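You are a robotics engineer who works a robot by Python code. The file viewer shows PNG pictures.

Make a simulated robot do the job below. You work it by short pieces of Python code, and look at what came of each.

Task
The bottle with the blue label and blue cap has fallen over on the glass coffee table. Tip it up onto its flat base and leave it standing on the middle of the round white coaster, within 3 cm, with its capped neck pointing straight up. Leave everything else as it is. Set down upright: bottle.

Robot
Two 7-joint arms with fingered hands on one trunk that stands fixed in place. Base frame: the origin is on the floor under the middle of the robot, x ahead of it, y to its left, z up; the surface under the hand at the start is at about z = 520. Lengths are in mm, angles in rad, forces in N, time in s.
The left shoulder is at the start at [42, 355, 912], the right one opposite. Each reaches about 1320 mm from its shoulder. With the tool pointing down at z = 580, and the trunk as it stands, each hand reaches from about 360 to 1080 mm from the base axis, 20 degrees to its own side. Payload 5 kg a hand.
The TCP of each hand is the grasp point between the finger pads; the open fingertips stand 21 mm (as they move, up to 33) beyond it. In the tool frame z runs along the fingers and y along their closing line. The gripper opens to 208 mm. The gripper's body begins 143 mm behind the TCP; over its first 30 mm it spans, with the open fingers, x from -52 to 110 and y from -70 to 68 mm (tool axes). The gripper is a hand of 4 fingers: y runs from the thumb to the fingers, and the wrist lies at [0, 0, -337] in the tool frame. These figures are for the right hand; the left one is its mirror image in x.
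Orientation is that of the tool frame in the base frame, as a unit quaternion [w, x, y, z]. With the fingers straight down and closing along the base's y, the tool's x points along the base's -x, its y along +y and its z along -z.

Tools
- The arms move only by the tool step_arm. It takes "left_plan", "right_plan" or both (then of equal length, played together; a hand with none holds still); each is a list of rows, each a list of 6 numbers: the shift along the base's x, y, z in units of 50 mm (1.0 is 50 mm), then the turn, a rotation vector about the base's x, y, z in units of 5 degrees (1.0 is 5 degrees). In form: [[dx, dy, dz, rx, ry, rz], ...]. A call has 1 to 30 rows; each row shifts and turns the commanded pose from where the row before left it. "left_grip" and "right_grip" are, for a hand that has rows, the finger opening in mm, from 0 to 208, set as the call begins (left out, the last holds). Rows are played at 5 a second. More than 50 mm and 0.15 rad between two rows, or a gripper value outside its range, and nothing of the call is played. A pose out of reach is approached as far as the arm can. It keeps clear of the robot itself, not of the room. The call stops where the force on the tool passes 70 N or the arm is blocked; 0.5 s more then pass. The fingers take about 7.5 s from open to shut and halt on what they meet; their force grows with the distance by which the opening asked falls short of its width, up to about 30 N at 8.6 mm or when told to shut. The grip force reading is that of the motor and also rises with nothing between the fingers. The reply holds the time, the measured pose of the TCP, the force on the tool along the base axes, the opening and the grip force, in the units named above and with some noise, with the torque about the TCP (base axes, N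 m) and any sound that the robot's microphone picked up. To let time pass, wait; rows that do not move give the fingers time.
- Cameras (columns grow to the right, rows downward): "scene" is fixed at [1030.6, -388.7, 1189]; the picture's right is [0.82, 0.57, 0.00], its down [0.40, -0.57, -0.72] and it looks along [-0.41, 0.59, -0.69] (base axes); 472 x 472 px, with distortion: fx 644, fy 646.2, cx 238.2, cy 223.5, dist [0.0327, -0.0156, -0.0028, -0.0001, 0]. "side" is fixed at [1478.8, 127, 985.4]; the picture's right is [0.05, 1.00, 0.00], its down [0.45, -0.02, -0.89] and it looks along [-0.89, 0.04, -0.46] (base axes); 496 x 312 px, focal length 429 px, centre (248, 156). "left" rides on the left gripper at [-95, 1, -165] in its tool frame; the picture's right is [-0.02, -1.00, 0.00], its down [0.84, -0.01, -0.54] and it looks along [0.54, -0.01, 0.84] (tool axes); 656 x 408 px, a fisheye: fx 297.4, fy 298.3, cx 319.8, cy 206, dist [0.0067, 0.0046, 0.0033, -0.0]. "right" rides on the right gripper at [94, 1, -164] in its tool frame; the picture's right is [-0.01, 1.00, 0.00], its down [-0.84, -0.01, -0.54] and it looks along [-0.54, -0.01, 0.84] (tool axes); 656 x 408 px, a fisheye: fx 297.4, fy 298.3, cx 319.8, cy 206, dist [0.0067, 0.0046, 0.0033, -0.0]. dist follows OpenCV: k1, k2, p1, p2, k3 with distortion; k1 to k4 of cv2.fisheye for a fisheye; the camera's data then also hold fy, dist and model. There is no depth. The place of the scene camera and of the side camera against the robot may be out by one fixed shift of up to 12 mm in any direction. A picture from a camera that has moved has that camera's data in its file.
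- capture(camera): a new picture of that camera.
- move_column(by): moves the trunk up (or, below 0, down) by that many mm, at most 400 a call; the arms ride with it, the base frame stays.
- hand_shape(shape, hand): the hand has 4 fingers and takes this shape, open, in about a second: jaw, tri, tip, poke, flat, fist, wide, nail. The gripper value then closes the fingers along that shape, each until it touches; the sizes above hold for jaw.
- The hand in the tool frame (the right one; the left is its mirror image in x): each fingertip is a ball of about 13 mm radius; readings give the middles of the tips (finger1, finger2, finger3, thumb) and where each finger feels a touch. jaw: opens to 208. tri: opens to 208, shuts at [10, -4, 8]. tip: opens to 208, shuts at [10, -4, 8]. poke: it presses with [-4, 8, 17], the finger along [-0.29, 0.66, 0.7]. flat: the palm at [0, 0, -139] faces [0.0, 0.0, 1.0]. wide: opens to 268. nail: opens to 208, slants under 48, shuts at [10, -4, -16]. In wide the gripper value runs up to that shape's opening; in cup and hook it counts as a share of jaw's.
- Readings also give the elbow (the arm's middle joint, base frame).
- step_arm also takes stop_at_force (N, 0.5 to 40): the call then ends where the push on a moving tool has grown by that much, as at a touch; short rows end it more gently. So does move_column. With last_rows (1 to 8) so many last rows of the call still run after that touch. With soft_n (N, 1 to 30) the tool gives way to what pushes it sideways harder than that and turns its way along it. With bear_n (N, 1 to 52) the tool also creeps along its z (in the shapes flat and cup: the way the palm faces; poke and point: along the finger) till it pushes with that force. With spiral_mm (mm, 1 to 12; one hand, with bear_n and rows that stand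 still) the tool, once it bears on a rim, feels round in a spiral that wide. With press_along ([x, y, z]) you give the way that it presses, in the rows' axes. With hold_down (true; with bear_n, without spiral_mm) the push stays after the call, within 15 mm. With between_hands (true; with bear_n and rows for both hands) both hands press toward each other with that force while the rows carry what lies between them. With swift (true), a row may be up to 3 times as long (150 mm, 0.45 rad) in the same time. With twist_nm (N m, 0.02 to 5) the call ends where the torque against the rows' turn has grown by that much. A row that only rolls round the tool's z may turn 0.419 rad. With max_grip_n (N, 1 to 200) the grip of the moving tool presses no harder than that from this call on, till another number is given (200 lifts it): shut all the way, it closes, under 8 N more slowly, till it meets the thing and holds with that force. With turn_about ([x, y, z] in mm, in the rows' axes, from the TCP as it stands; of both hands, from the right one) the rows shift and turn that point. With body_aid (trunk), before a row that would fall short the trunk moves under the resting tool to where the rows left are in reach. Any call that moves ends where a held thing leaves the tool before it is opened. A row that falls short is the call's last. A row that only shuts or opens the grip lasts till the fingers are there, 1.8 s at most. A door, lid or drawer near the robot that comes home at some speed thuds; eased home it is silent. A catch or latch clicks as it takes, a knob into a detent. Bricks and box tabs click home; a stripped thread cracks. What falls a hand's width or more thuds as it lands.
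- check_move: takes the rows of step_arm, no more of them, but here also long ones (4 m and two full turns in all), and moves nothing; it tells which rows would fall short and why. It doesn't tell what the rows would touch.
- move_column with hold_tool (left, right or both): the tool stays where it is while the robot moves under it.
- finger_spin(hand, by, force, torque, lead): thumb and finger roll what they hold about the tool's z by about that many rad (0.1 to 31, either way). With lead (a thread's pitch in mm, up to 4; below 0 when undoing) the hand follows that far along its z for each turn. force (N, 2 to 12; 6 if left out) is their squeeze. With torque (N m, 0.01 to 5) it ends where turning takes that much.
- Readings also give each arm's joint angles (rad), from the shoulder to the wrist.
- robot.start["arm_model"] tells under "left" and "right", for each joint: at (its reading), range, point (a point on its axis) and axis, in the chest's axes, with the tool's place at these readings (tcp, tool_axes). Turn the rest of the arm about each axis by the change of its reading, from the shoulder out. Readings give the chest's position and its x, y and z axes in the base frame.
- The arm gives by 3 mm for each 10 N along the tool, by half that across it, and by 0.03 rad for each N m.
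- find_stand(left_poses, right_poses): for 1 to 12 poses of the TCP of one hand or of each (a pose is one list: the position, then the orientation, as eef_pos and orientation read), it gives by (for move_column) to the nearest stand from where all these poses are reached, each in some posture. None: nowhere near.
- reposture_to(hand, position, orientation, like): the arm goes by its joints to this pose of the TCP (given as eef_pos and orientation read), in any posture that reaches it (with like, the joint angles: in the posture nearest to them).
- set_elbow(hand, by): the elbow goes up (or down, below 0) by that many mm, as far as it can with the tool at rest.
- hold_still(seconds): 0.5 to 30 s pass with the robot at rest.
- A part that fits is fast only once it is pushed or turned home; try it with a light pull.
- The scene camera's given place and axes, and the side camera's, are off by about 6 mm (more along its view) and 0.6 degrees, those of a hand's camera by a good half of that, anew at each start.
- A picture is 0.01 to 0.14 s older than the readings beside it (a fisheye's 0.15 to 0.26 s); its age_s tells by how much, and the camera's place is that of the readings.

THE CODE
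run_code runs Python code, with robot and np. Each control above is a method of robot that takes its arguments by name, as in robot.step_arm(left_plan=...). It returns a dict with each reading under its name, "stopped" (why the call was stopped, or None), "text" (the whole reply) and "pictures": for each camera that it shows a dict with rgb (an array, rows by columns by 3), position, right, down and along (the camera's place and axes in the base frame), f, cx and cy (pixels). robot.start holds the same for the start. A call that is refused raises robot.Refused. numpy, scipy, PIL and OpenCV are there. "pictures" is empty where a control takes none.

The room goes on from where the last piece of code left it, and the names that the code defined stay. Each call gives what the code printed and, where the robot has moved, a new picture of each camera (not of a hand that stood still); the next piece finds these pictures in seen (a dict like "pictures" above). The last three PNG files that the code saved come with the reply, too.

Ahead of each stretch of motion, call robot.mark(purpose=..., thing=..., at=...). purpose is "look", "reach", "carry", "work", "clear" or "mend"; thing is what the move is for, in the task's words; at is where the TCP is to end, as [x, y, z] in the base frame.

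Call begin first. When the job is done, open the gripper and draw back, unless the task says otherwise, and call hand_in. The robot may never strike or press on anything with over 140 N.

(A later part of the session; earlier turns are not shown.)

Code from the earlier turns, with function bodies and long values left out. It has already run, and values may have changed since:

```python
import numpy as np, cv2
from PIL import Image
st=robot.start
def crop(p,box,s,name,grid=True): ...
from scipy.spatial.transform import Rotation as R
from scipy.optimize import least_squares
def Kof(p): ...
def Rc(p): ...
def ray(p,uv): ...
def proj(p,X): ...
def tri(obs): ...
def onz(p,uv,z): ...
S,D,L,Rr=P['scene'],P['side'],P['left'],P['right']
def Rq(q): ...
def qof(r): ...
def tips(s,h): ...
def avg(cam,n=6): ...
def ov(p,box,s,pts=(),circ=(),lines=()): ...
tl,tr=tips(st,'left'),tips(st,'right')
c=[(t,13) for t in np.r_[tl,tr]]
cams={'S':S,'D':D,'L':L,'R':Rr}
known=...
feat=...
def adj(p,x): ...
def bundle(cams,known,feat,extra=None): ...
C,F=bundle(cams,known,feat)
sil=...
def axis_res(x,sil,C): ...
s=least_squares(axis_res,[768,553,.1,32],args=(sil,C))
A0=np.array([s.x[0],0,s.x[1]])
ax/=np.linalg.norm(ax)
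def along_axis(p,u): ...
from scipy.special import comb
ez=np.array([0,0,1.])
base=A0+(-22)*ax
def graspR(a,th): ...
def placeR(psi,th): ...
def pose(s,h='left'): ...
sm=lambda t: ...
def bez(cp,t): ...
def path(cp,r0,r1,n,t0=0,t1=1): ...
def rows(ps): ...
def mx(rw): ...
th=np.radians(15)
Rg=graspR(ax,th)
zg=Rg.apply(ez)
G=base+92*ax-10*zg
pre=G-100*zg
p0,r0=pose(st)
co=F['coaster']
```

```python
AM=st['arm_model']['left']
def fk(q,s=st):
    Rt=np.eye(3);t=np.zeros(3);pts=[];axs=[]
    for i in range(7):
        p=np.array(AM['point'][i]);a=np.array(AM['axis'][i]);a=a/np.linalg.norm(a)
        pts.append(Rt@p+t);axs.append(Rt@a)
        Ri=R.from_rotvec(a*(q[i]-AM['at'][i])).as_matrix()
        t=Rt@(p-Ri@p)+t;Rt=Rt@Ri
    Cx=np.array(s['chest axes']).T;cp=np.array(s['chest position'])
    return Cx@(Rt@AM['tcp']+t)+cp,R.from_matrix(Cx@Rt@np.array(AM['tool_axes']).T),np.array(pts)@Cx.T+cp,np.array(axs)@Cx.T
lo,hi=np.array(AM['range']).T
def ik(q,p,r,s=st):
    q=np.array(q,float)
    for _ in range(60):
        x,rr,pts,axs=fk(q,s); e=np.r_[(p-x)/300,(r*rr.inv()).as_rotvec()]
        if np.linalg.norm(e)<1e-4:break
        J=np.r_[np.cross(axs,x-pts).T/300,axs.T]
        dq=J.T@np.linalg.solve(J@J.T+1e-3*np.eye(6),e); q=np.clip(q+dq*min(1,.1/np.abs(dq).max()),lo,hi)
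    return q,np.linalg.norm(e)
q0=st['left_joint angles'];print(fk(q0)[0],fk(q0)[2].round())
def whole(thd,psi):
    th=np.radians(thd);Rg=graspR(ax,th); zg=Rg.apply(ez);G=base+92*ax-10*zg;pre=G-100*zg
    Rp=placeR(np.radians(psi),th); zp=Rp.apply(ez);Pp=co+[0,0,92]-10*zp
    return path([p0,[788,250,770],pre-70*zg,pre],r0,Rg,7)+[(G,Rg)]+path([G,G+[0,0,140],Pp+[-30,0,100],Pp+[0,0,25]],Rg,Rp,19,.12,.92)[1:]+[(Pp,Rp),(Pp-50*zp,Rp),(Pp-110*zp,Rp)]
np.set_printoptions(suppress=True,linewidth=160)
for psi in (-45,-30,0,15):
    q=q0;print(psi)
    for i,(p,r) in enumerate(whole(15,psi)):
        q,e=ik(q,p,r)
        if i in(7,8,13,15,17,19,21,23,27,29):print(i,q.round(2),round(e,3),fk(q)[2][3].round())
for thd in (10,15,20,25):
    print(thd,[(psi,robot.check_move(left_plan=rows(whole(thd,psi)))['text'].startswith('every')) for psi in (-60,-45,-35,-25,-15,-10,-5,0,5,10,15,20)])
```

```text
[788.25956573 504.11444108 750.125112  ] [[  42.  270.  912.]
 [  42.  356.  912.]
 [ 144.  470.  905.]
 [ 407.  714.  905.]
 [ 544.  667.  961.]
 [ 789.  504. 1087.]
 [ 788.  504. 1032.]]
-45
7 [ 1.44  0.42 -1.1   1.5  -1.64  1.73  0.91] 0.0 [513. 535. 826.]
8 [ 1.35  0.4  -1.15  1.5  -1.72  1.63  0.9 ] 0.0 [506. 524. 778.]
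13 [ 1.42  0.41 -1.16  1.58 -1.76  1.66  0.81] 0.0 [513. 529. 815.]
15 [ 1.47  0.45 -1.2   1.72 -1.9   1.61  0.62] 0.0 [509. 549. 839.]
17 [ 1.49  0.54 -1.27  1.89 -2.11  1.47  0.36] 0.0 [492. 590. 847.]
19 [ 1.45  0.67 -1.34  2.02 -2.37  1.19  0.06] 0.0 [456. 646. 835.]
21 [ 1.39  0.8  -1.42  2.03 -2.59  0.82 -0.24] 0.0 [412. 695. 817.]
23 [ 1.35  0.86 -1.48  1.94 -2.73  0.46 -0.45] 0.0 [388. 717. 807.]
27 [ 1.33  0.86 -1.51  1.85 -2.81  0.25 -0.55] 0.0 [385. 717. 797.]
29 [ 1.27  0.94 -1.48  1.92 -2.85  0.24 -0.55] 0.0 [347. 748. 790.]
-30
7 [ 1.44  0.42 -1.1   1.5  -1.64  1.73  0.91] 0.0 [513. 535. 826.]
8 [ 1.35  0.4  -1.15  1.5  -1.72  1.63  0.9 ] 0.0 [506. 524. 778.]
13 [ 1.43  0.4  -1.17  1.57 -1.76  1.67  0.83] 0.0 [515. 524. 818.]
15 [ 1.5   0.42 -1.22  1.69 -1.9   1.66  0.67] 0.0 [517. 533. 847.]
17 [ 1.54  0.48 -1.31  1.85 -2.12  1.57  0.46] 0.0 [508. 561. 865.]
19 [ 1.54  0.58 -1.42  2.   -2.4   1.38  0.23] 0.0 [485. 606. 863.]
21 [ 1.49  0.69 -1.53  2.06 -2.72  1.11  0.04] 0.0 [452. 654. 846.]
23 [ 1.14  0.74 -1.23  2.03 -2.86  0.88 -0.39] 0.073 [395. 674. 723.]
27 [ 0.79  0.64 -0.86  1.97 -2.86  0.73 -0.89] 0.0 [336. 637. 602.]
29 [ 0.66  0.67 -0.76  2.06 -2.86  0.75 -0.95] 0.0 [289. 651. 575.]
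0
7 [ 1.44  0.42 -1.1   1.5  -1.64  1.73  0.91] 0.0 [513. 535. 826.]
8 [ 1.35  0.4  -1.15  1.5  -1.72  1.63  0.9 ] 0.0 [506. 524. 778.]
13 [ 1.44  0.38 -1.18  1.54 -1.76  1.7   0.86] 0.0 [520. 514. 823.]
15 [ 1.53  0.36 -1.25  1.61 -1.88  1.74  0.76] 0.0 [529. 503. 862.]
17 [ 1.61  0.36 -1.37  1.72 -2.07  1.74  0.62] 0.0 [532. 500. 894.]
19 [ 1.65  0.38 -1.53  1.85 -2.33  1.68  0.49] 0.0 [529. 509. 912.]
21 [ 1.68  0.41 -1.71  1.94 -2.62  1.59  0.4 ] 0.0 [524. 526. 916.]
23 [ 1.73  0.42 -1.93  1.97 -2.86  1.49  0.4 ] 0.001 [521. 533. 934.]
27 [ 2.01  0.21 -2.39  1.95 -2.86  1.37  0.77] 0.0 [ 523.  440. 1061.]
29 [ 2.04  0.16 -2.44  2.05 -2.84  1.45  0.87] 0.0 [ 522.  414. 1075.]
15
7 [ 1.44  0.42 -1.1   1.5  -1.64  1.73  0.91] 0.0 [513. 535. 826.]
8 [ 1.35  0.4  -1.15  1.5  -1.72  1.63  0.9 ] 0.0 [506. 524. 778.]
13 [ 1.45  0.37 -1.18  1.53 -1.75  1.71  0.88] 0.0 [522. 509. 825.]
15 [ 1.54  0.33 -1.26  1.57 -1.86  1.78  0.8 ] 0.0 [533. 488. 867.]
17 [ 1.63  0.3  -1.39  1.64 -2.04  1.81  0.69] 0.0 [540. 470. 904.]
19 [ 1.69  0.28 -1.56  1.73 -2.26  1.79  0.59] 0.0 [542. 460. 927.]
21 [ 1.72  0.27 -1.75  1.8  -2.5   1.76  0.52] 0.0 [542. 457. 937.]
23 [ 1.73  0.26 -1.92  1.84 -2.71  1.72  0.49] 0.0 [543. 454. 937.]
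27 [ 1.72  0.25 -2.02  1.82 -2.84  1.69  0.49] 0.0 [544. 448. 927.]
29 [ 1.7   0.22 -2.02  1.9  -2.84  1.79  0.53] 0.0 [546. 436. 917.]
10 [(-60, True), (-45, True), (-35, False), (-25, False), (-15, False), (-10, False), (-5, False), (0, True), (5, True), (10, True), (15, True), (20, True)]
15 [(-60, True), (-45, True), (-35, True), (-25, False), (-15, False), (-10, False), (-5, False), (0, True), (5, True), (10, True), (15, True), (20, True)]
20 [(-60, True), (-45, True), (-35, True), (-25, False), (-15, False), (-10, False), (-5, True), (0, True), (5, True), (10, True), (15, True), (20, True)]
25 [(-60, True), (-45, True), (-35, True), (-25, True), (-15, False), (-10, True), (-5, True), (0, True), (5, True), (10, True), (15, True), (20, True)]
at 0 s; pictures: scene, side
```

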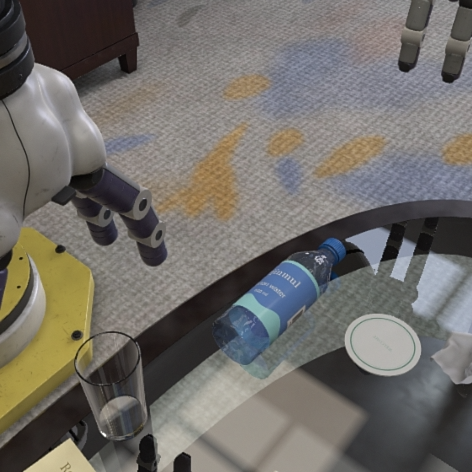

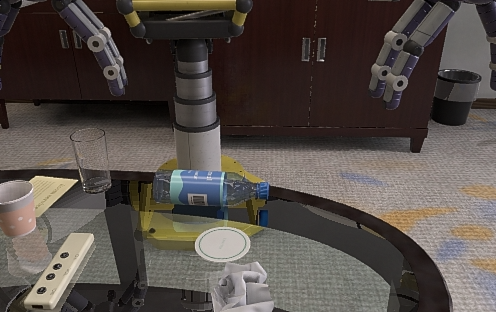

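```python
th=np.radians(18)
Rg=graspR(ax,th); zg=Rg.apply(ez)
G=base+92*ax-12*zg
pre=G-90*zg
ps=path([p0,[786,300,765],pre-90*zg,pre],r0,Rg,20,0,.9)
rw=rows(ps);print(mx(rw),pre)
ck=robot.check_move(left_plan=rw);print(ck['text'])
if ck['text'].startswith('every'):
    robot.mark(purpose='reach',thing='bottle with the blue label and blue cap',at=G.round().tolist())
    r=robot.step_arm(left_plan=rw,left_grip=110);print(r['text']);cmd=ps[-1]
```

```text
(np.float64(36.35428059564747), np.float64(0.11372892445679605)) [775.24160534 100.70394286 649.50776466]
every row is in reach
left fingertips at the last pose, as now bent (base frame): [[662.0, 140.0, 633.0], [655.0, 85.0, 651.0], [887.0, 55.0, 650.0], [894.0, 110.0, 633.0]]
time: 4.5
left_eef_pos: [774.4, 101.4, 649.0]
left_orientation: [-0.118, -0.653, 0.741, -0.103]
left_ft_force: [-0.2, 0.2, -0.3]
left_ft_torque: [-0.01, 0.03, 0.0]
left_finger_gap: 109.0
left_grasp_force: 0.0
left_shape: jaw
left_fingertips: [[-28.4, 67.2, 7.9], [28.7, 67.1, 7.9], [28.5, -66.9, 8.1], [-29.9, -68.0, 8.3]]
left_joint angles: [1.635, 0.515, -1.421, 1.513, -1.393, 1.468, 0.869]
left_elbow: [502.8, 577.1, 906.4]
right_eef_pos: [696.5, -199.5, 743.9]
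right_orientation: [0.0, -0.053, 0.999, 0.0]
right_ft_force: [-0.5, -0.6, 0.2]
right_ft_torque: [-0.02, 0.04, 0.03]
right_finger_gap: 207.9
right_grasp_force: 0.1
right_shape: jaw
right_fingertips: [[29.9, 115.7, 8.4], [-29.1, 115.9, 9.2], [-29.3, -116.5, 9.4], [28.5, -116.9, 7.9]]
right_joint angles: [1.557, 0.52, -1.087, 1.728, -1.595, 2.011, 2.646]
right_elbow: [500.5, -581.0, 883.8]
left joints allow a turn about the tool's z of: [3.84, -2.094]
trunk travel left (down, up): [-291.0, 330.0]
chest position: [21.9, 0.0, 912.6]
chest axes: [[0.9962, 0.0, -0.0871], [0.0, 1.0, 0.0], [0.0871, 0.0, 0.9962]]
at 4 s; pictures: scene, left, side
```

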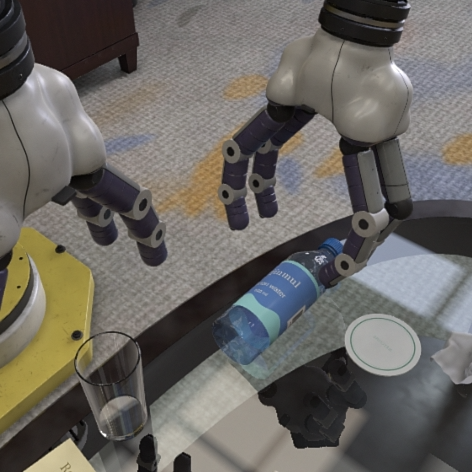

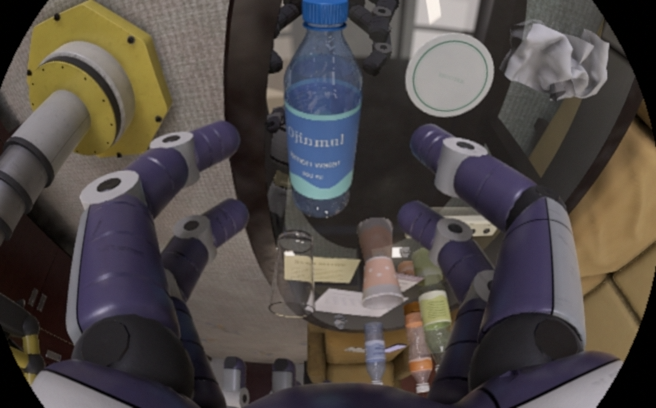

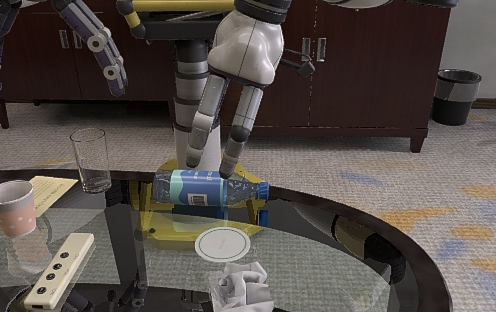

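```python
s1=r
L1=seen['left']
def ring(c,a,r,n=48):
    a=a/np.linalg.norm(a);u=np.cross(a,[1,0.1,0.05]);u/=np.linalg.norm(u);v=np.cross(a,u)
    t=np.linspace(0,2*np.pi,n)[:,None];return c+r*(np.cos(t)*u+np.sin(t)*v)
def bmodel(b,a): return [ring(b+s*a,a,r_) for s,r_ in((3,31),(33.5,33.2),(134.5,33.2),(219,15.5))]
Image.fromarray(ov(L1,(260,0,520,230),5,lines=bmodel(base,ax)+[ring(co,ez,47.5)])).save('a.png')
crop(L1,(260,0,520,230),5,'b.png')
c=[(t,13) for t in tips(s1,'left')]
def corr(p,c): q=dict(C[c]);q['rgb']=p['rgb'];return q
Image.fromarray(np.hstack([ov(corr(seen['scene'],'S'),(200,180,380,380),4,circ=c,lines=bmodel(base,ax)),ov(corr(seen['side'],'D'),(145,120,280,220),8,circ=c,lines=bmodel(base,ax))])).save('c.png')
```

```text
at 4 s; pictures: a.png, b.png, c.png
```

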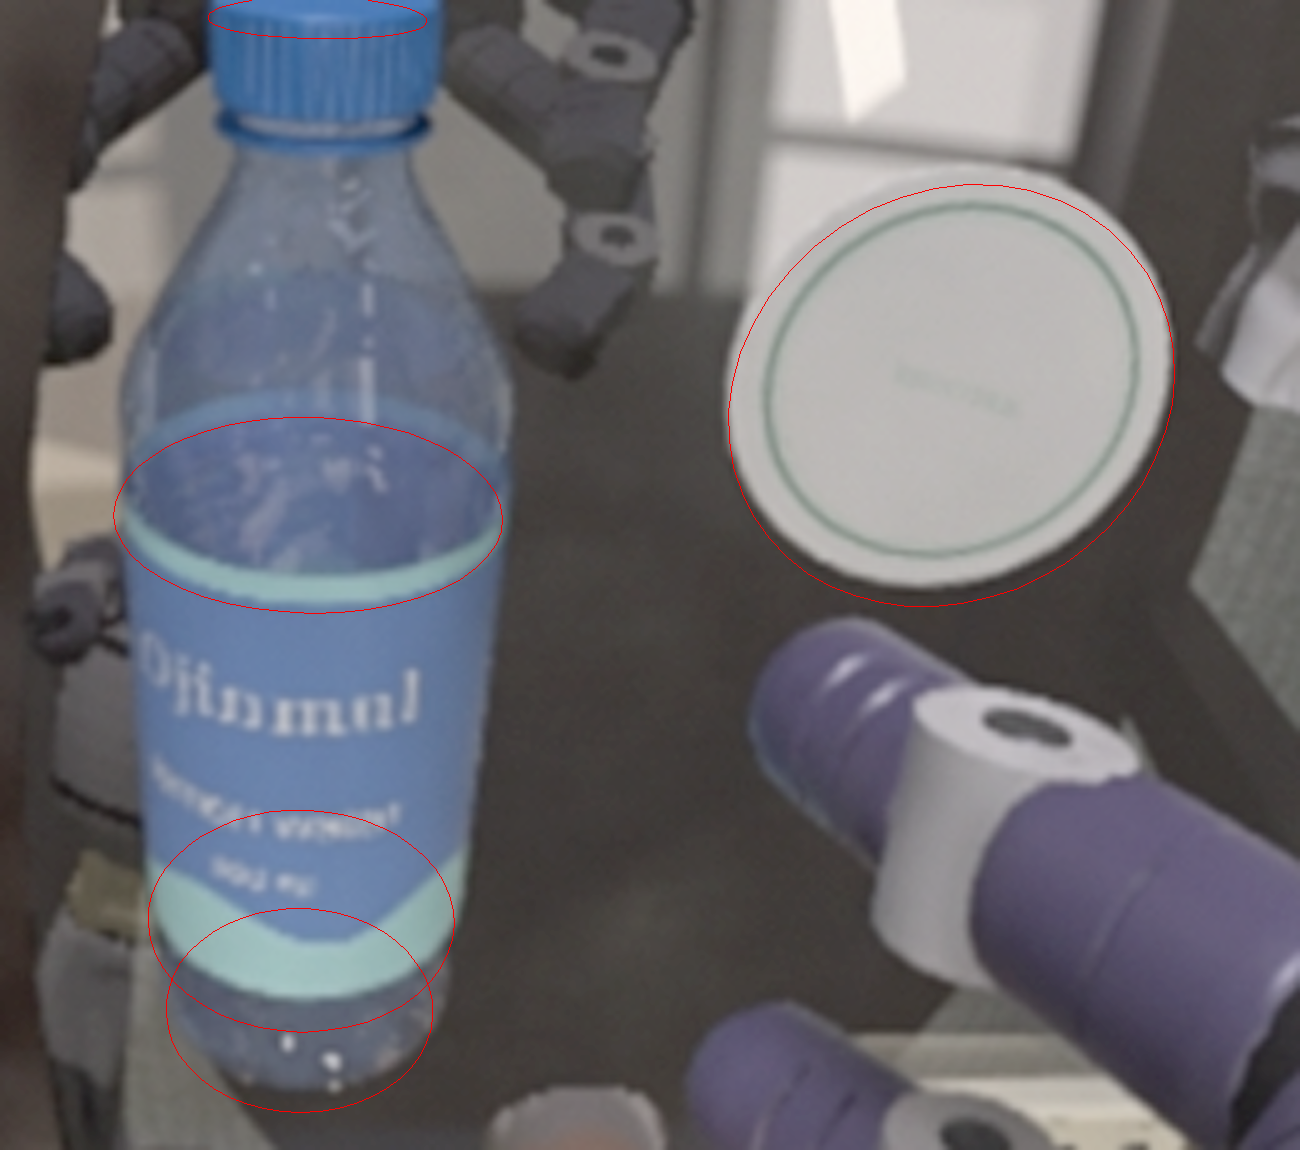

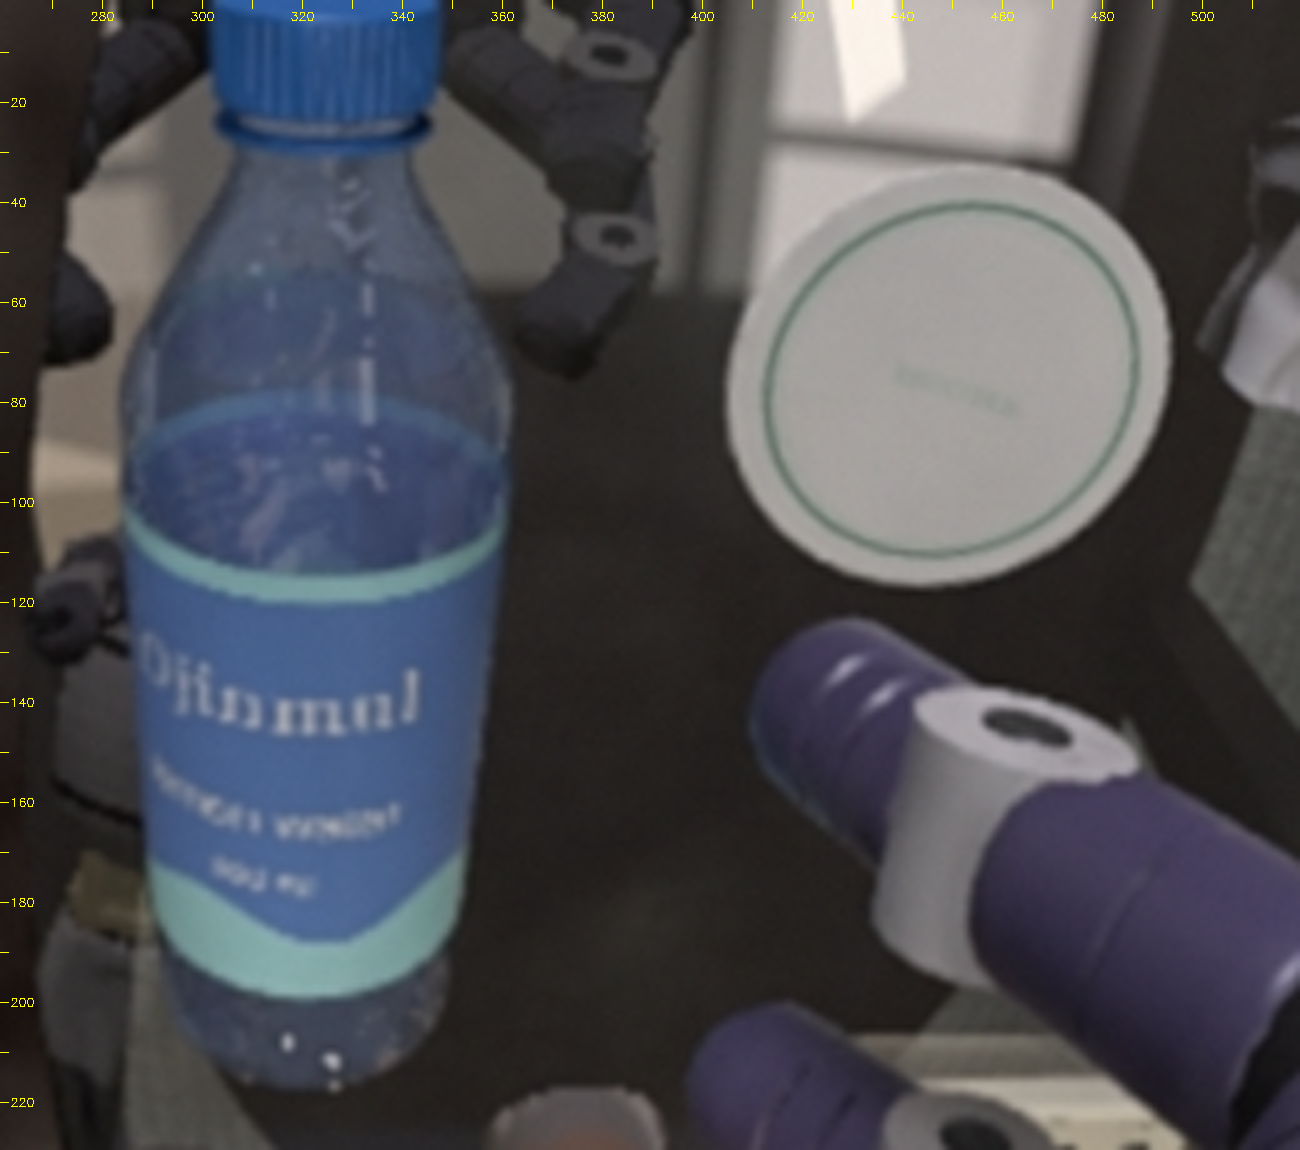

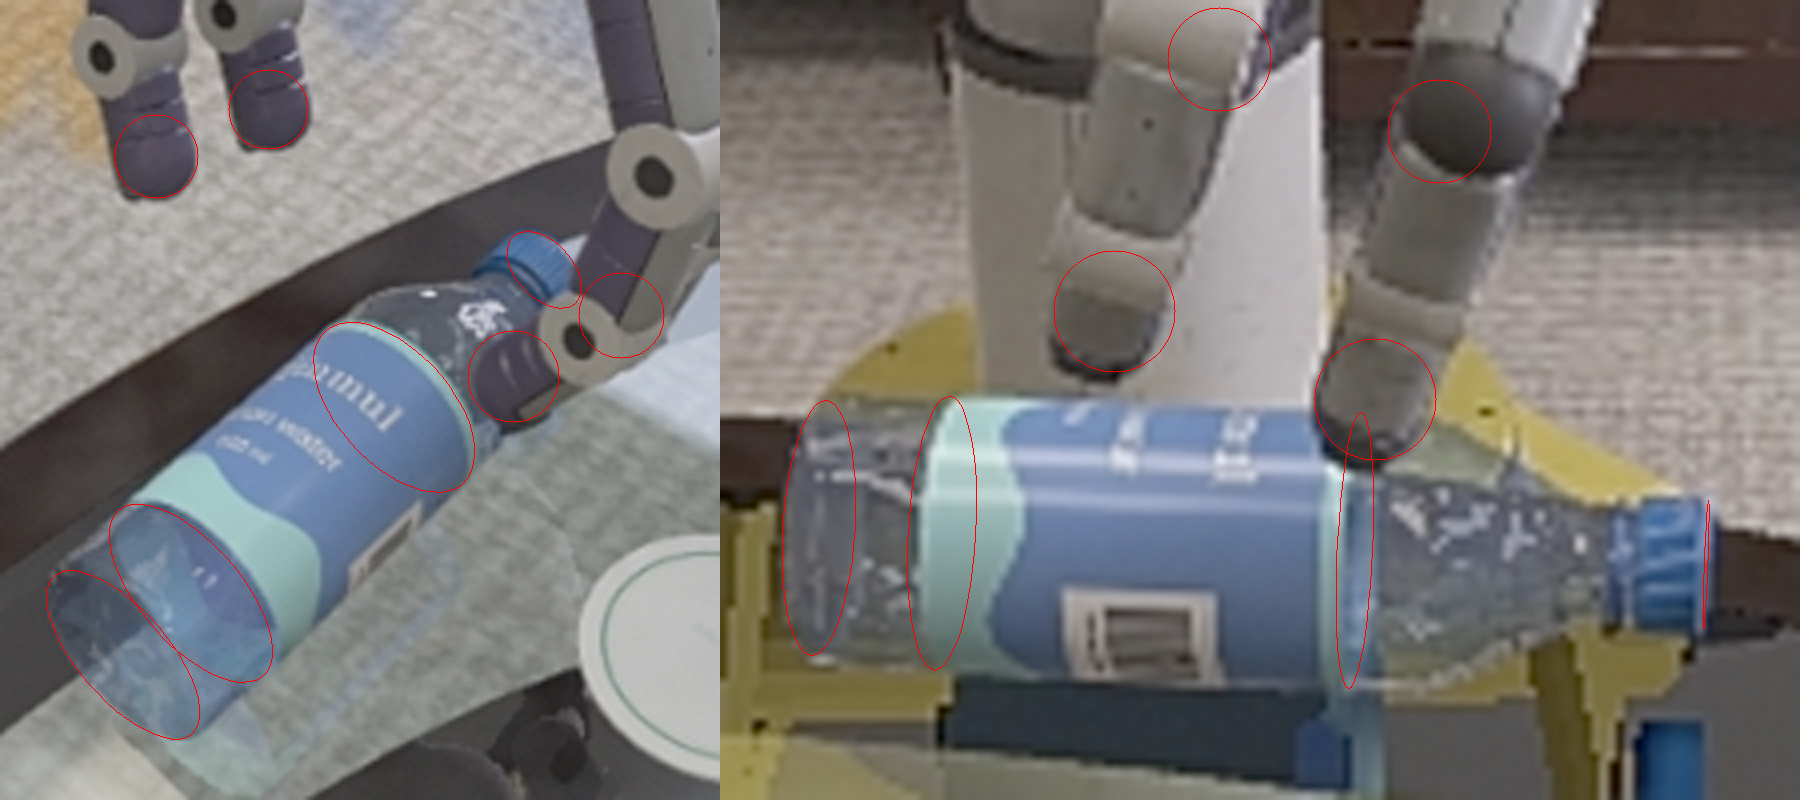

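```python
base=base+[1,1,0]
th=np.radians(14)
Rg=graspR(ax,th); zg=Rg.apply(ez)
G=base+92*ax+[0,0,-3]-8*zg
ps=path([cmd[0],G],cmd[1],Rg,8,0,.8)
rw=rows(ps);print(mx(rw),G)
robot.mark(purpose='reach',thing='bottle with the blue label and blue cap',at=G.round().tolist())
def show(r):
    print('stopped',r['stopped']);print('\n'.join(l for l in r['text'].split('\n') if not l.startswith(('right','chest','trunk'))))
r=robot.step_arm(left_plan=rw,left_grip=90);show(r);cmd=ps[-1]
if not r['stopped'] and np.linalg.norm(r['left_ft_force'])<4 and np.linalg.norm(pose(r)[0]-G)<4:
    r=robot.step_arm(left_plan=[[0]*6],left_grip=50,max_grip_n=22);show(r)
print(tips(r,'left'))
```

```text
(np.float64(17.724423089615357), np.float64(0.01608549298407862)) [772.4986295   72.35731809 557.26236581]
stopped None
time: 6.5
left_eef_pos: [771.7, 72.2, 558.0]
left_orientation: [-0.093, -0.657, 0.744, -0.079]
left_ft_force: [-0.1, -0.1, -0.5]
left_ft_torque: [-0.02, 0.03, 0.01]
left_finger_gap: 89.8
left_grasp_force: 0.1
left_shape: jaw
left_fingertips: [[-29.3, 57.2, 7.8], [29.2, 56.7, 7.7], [29.1, -57.3, 7.4], [-28.9, -57.2, 8.8]]
left_joint angles: [1.571, 0.445, -1.494, 1.497, -1.501, 1.41, 0.916]
left_elbow: [517.2, 539.9, 871.8]
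left joints allow a turn about the tool's z of: [3.84, -2.094]
stopped None
time: 8.0
left_eef_pos: [771.6, 72.2, 558.2]
left_orientation: [-0.093, -0.657, 0.744, -0.08]
left_ft_force: [0.5, 0.0, 0.1]
left_mean force: [-0.06, 0.22, -0.01]
left_ft_torque: [0.0, -0.02, -0.01]
left_finger_gap: 56.4
left_grasp_force: 21.7
left_shape: jaw
left_fingertips: [[-28.6, 39.4, 7.3], [28.8, 40.6, 7.5], [28.5, -39.6, 8.4], [-28.8, -38.7, 8.2]]
left_touch: [[-28.9, 30.4, 5.6], [29.3, 29.8, 8.1], [30.1, -30.1, 8.9], [-28.9, -28.8, 6.1]]
left_joint angles: [1.571, 0.447, -1.494, 1.499, -1.501, 1.41, 0.916]
left_elbow: [517.2, 539.9, 871.8]
left joints allow a turn about the tool's z of: [3.84, -2.094]
[[735.68288181 102.85696767 544.2816325 ]
 [727.61989934  47.70954057 558.06530392]
 [807.20540933  37.82784868 556.8658186 ]
 [813.17267679  93.13964932 543.11313053]]
at 8 s; pictures: scene, left, side
```

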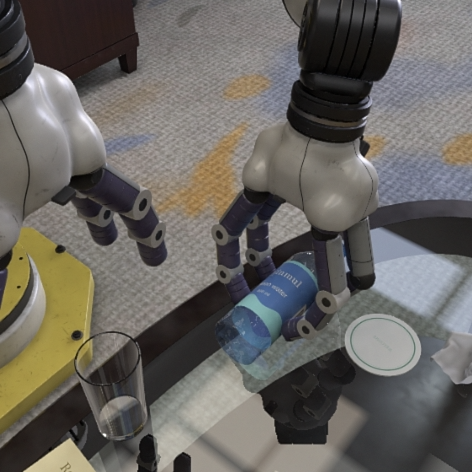

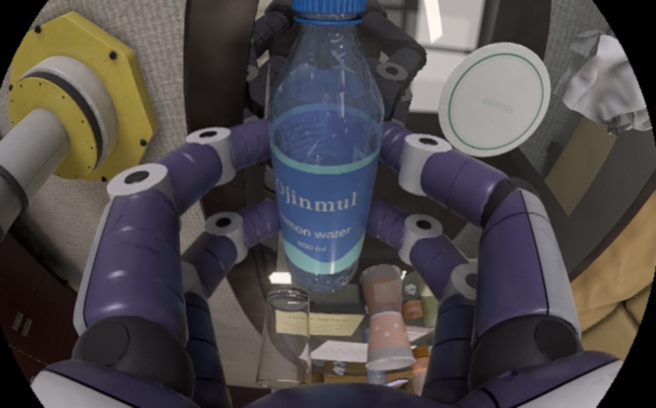

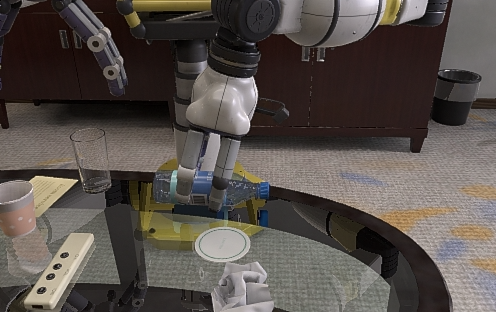

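```python
s2=r;L2=seen['left']
Image.fromarray(ov(L2,(200,0,460,310),4,lines=bmodel(base,ax),pts=list(tips(r,'left')))).save('a.png')
c=[(t,13) for t in tips(s2,'left')]
Image.fromarray(np.hstack([ov(corr(seen['scene'],'S'),(200,180,380,380),4,circ=c,lines=bmodel(base,ax)),ov(corr(seen['side'],'D'),(145,120,280,220),8,circ=c,lines=bmodel(base,ax))])).save('c.png')
print(onz(L2,(497,102),522),onz(L1,(451,77),522))
pg,rg=pose(s2)
b_t=rg.inv().apply(base-pg);a_t=rg.inv().apply(ax);print(b_t,a_t)
for psi in (-60,-50,-40,0,5,10,15):
    Rp=placeR(np.radians(psi),th); zp=Rp.apply(ez);Pp=co-Rp.apply(b_t)
    ps=path([G,G+[0,0,150],Pp+[-30,0,100],Pp+[0,0,28]],Rg,Rp,26,.08,.97)
    print(psi,Pp.round(),Rp.apply(a_t).round(3),mx(rows(ps)),robot.check_move(left_plan=rows(ps+[(Pp,Rp),(Pp-50*zp,Rp),(Pp-100*zp,Rp),(Pp-150*zp,Rp)]))['text'].split('\n')[0])
print([round(float(ring(p+r_.apply(b_t),r_.apply(a_t),33)[:,2].min())) for p,r_ in ps])
```

```text
[901.4 114.5 522. ] [902.3 113.9 522. ]
[89.46222663 -0.66188054 28.32968879] [-0.96990915 -0.00243031 -0.24345498]
-60 [902. 114. 615.] [-0.003  0.     1.   ] (np.float64(14.419212773087315), np.float64(0.17396215749643348)) every row is in reach
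-50 [901. 113. 615.] [-0.003 -0.     1.   ] (np.float64(14.402875598669137), np.float64(0.16625291694274275)) every row is in reach
-40 [900. 113. 615.] [-0.003 -0.001  1.   ] (np.float64(14.387250259607898), np.float64(0.15870257388489797)) every row is in reach
0 [898. 109. 615.] [-0.002 -0.002  1.   ] (np.float64(14.340816454801445), np.float64(0.13101789659198287)) every row is in reach
5 [898. 109. 615.] [-0.001 -0.003  1.   ] (np.float64(14.337576251625581), np.float64(0.12795674663459033)) every row is in reach
10 [898. 108. 615.] [-0.001 -0.003  1.   ] (np.float64(14.33501712725365), np.float64(0.12501234156665106)) every row is in reach
15 [898. 108. 615.] [-0.001 -0.003  1.   ] (np.float64(14.333158927256095), np.float64(0.12219436371494001)) every row is in reach
[518, 520, 526, 534, 543, 552, 562, 571, 579, 585, 590, 593, 594, 594, 593, 590, 587, 582, 578, 573, 568, 563, 559, 555, 552, 550, 549]
at 8 s; pictures: scene, side, a.png, c.png
```

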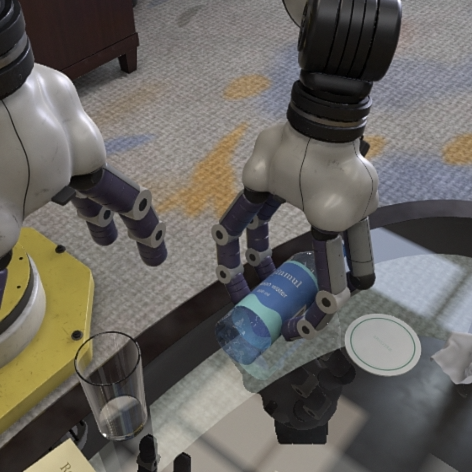

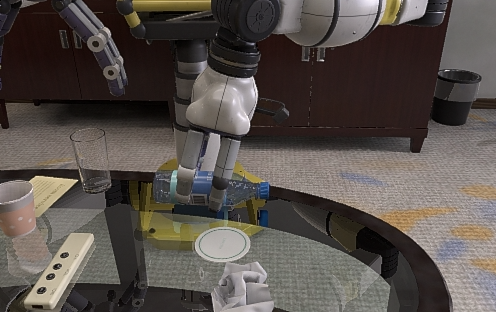

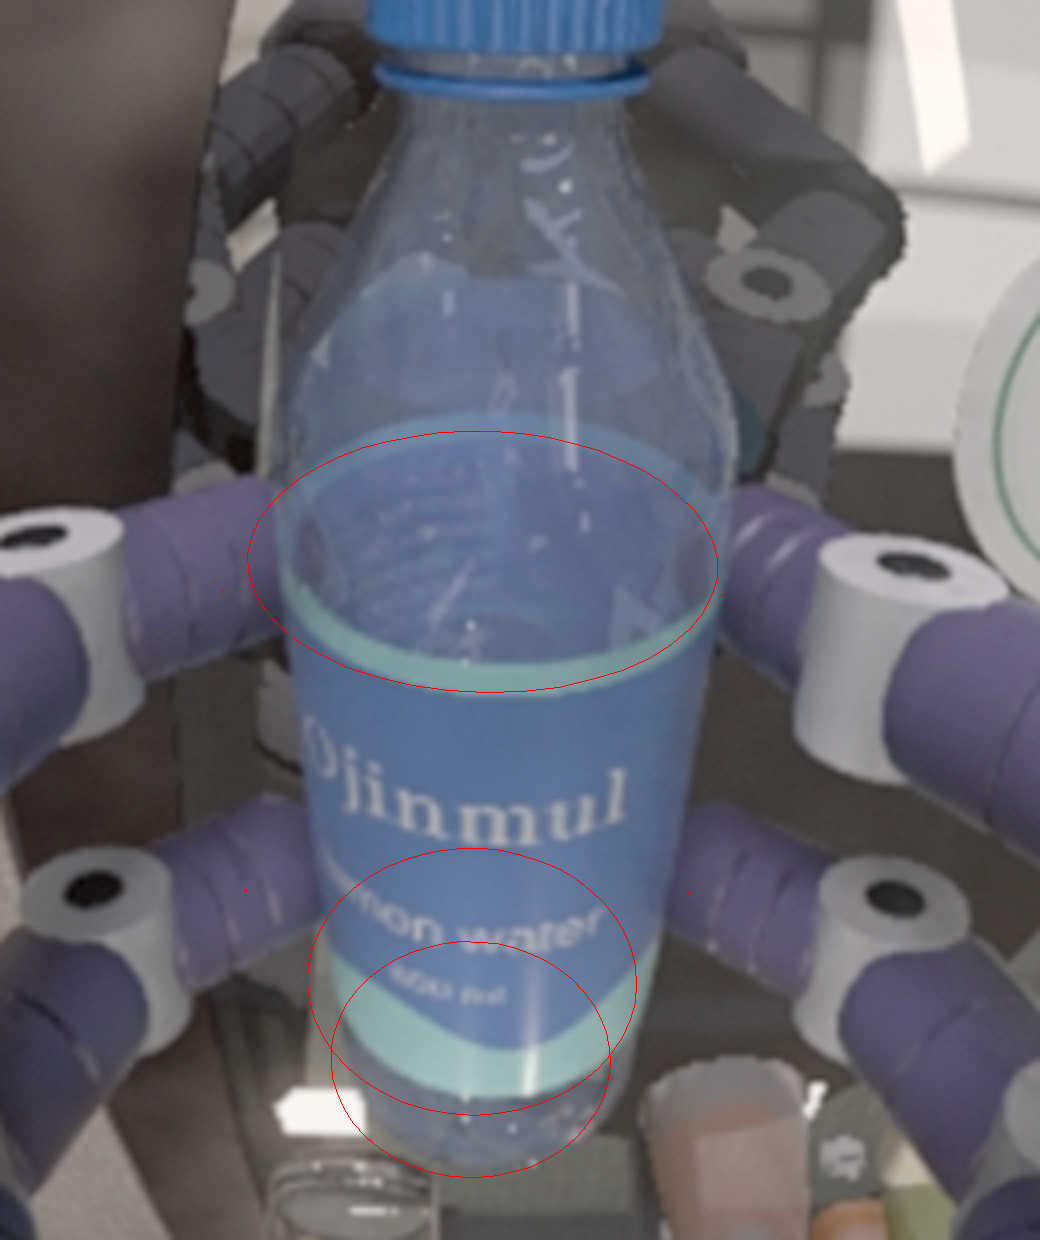

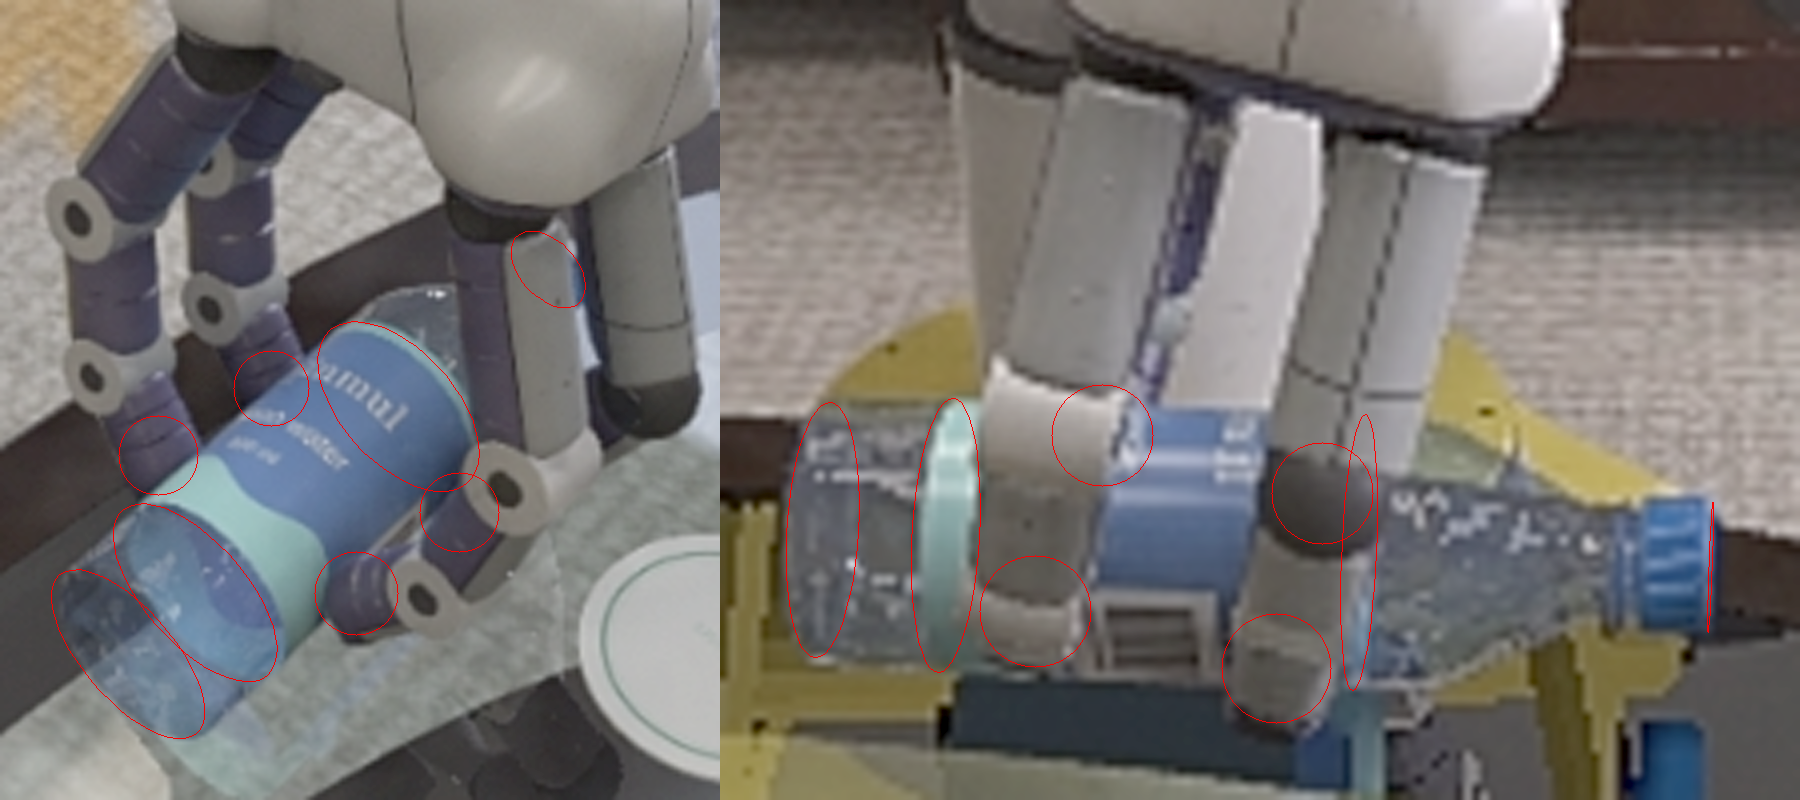

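```python
co=np.array([903,111,522.])
psi=np.radians(8)
Rp=placeR(psi,th); zp=Rp.apply(ez);Pp=co-Rp.apply(b_t)
ps=path([G,G+[0,0,150],Pp+[-30,0,100],Pp+[0,0,24]],Rg,Rp,28,.1,.97)
rw=rows(ps);print(mx(rw),Pp)
ck=robot.check_move(left_plan=rw);print(ck['text'])
if ck['text'].startswith('every'):
    robot.mark(purpose='carry',thing='bottle onto the round white coaster',at=Pp.round().tolist())
    r=robot.step_arm(left_plan=rw);show(r);cmd=ps[-1]
```

```text
(np.float64(13.372229899826335), np.float64(0.11969751332864402)) [897.11946562 110.84193001 615.65838818]
every row is in reach
left fingertips at the last pose, as now bent (base frame): [[906.0, 152.0, 666.0], [891.0, 150.0, 610.0], [903.0, 71.0, 610.0], [917.0, 74.0, 666.0]]
stopped None
time: 14.1
left_eef_pos: [897.3, 110.1, 640.0]
left_orientation: [0.613, -0.055, 0.787, 0.043]
left_ft_force: [0.0, -1.2, -0.1]
left_ft_torque: [0.03, 0.02, 0.02]
left_finger_gap: 56.3
left_grasp_force: 21.6
left_shape: jaw
left_fingertips: [[-28.6, 39.4, 7.3], [28.8, 40.6, 7.5], [28.5, -39.6, 8.4], [-28.8, -38.7, 8.2]]
left_touch: [[-28.6, 30.9, 5.7], [29.0, 30.5, 7.3], [29.7, -29.9, 8.7], [-27.6, -29.8, 5.3]]
left_joint angles: [1.883, 0.229, -2.231, 1.89, -2.819, 1.538, 0.654]
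left_elbow: [536.9, 441.4, 1002.1]
left joints allow a turn about the tool's z of: [4.014, -2.443]
at 14 s; pictures: scene, left, side
```

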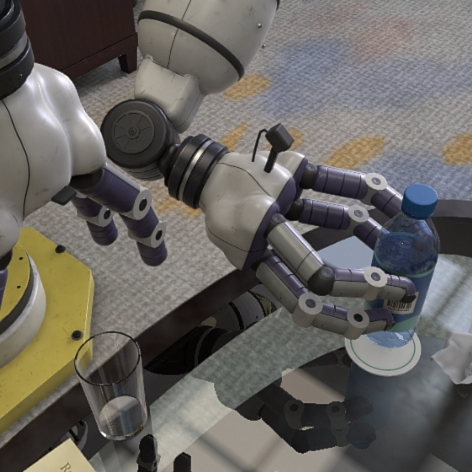

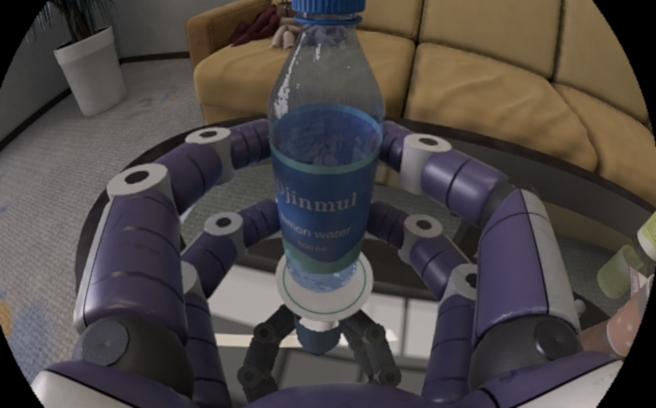

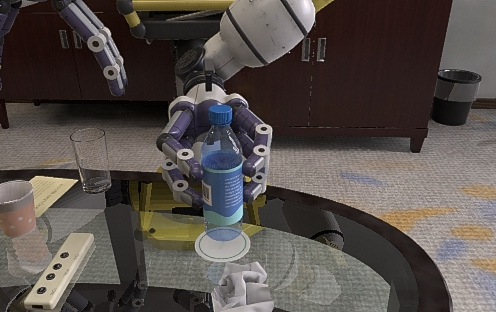

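```python
s3=r;L3=seen['left']
p,rr=pose(s3);b=p+rr.apply(b_t);a=rr.apply(a_t);print(b,a)
ln=bmodel(b,ez)+[ring(co,ez,47.5)]
Image.fromarray(np.hstack([ov(corr(seen['scene'],'S'),(335,175,455,385),5,lines=ln),ov(corr(seen['side'],'D'),(170,95,280,270),6,lines=ln)])).save('a.png')
Image.fromarray(np.hstack([ov(L2,(250,0,400,330),4,lines=bmodel(base,ax)),ov(L3,(250,0,400,330),4,lines=ln)])).save('b.png')
```

```text
[902.90457469 110.24376742 546.32467016] [ 0.00171883 -0.00246694  0.99999548]
at 14 s; pictures: a.png, b.png
```

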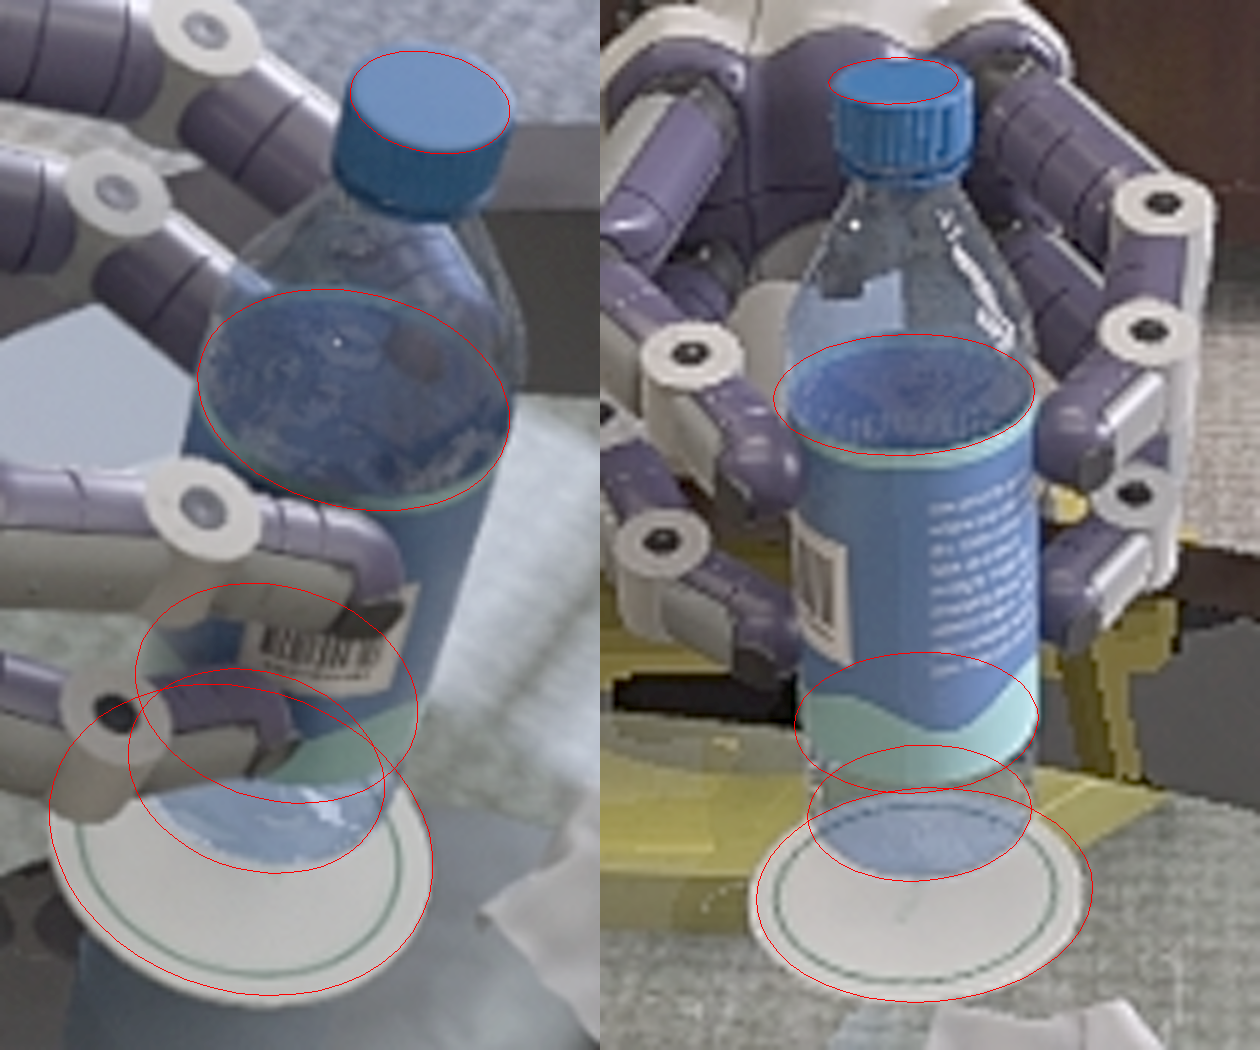

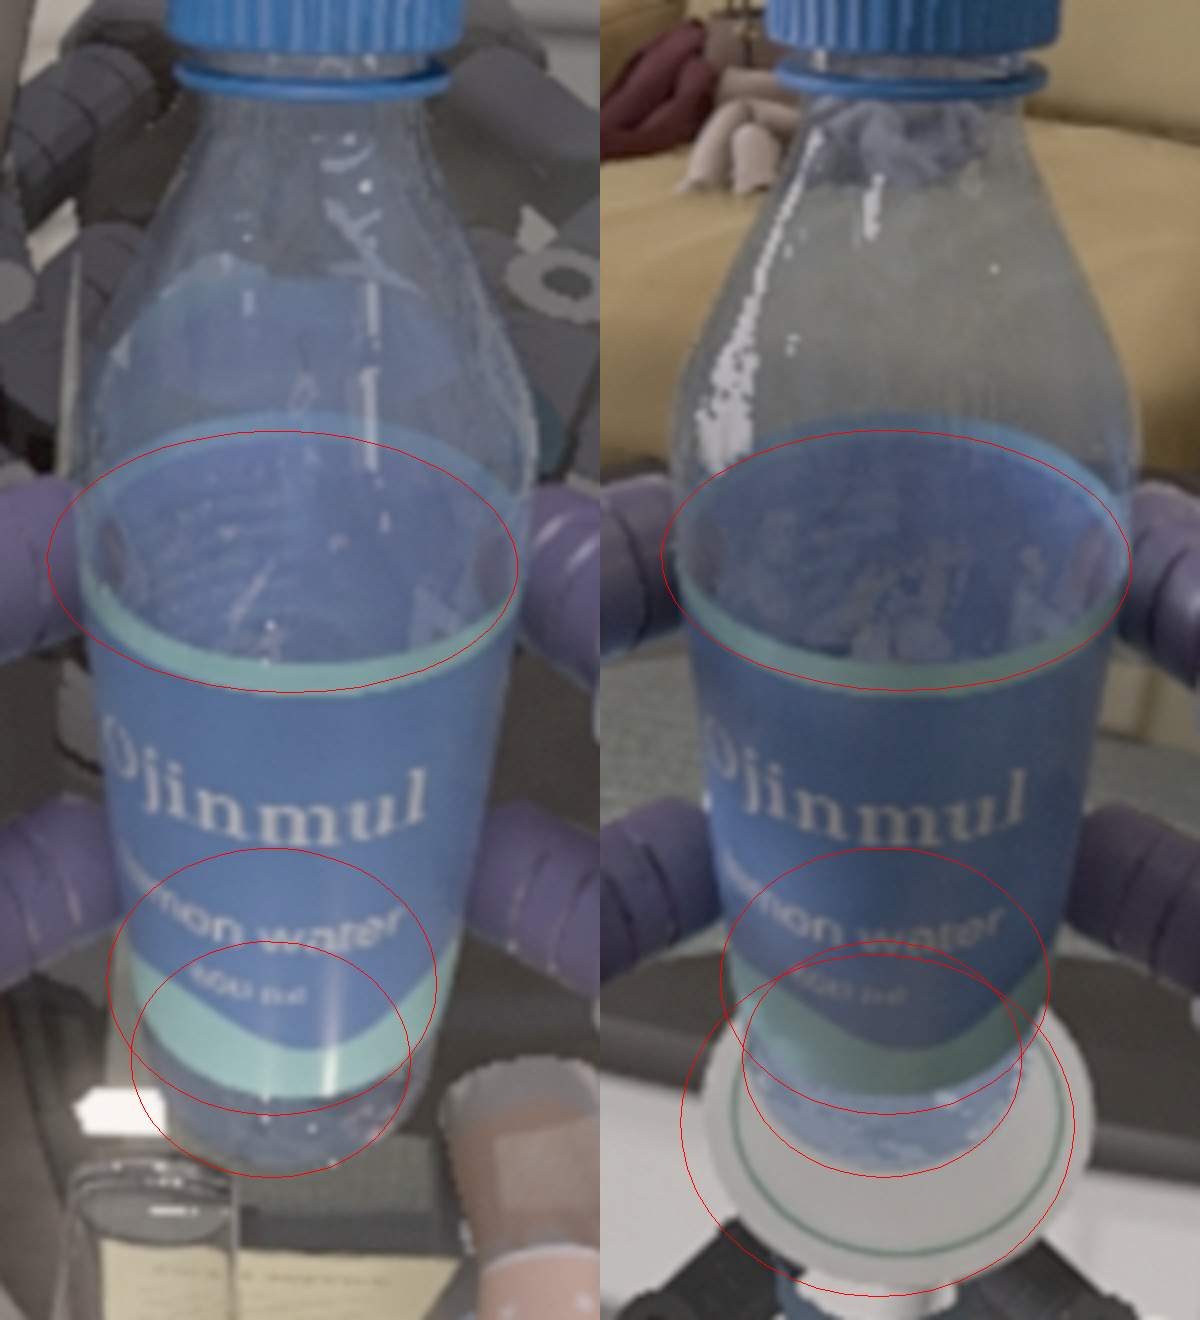

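```python
rw=[[.5/50,-.75/50,-4.5/50,0,0,0]]*4+[[0,0,-3/50,0,0,0]]+[[0,0,-1.5/50,0,0,0]]*10
robot.mark(purpose='carry',thing='bottle onto the round white coaster',at=(Pp+[2,-3,-3]).round().tolist())
r=robot.step_arm(left_plan=rw,stop_at_force=3);show(r)
p,rr=pose(r);print(p+rr.apply(b_t),rr.apply(a_t))
```

```text
stopped stopped in row 12 (left hand): the force on the tool changed by as much as was asked; the commanded pose now lies on the row's line, as far along as the tool got
time: 16.9
left_eef_pos: [897.3, 105.7, 613.9]
left_orientation: [0.614, -0.056, 0.786, 0.045]
left_ft_force: [0.4, 0.7, 0.5]
left_ft_torque: [0.03, -0.04, -0.02]
left_finger_gap: 56.3
left_grasp_force: 22.1
left_shape: jaw
left_fingertips: [[-29.7, 39.9, 7.8], [28.8, 40.6, 7.5], [28.5, -39.6, 8.4], [-28.8, -38.7, 8.2]]
left_touch: [[-29.3, 31.0, 5.8], [28.7, 30.0, 7.3], [29.8, -29.5, 8.2], [-29.2, -30.6, 6.1]]
left_joint angles: [1.85, 0.204, -2.255, 1.859, -2.838, 1.538, 0.681]
left_elbow: [542.1, 431.4, 986.7]
left joints allow a turn about the tool's z of: [4.014, -2.269]
stopped in row 12 (left hand): the force on the tool changed by as much as was asked; the commanded pose now lies on the row's line, as far along as the tool got
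[903.15326628 106.06536181 520.24048297] [-0.00093293 -0.00458338  0.99998906]
at 17 s; pictures: scene, left, side
```

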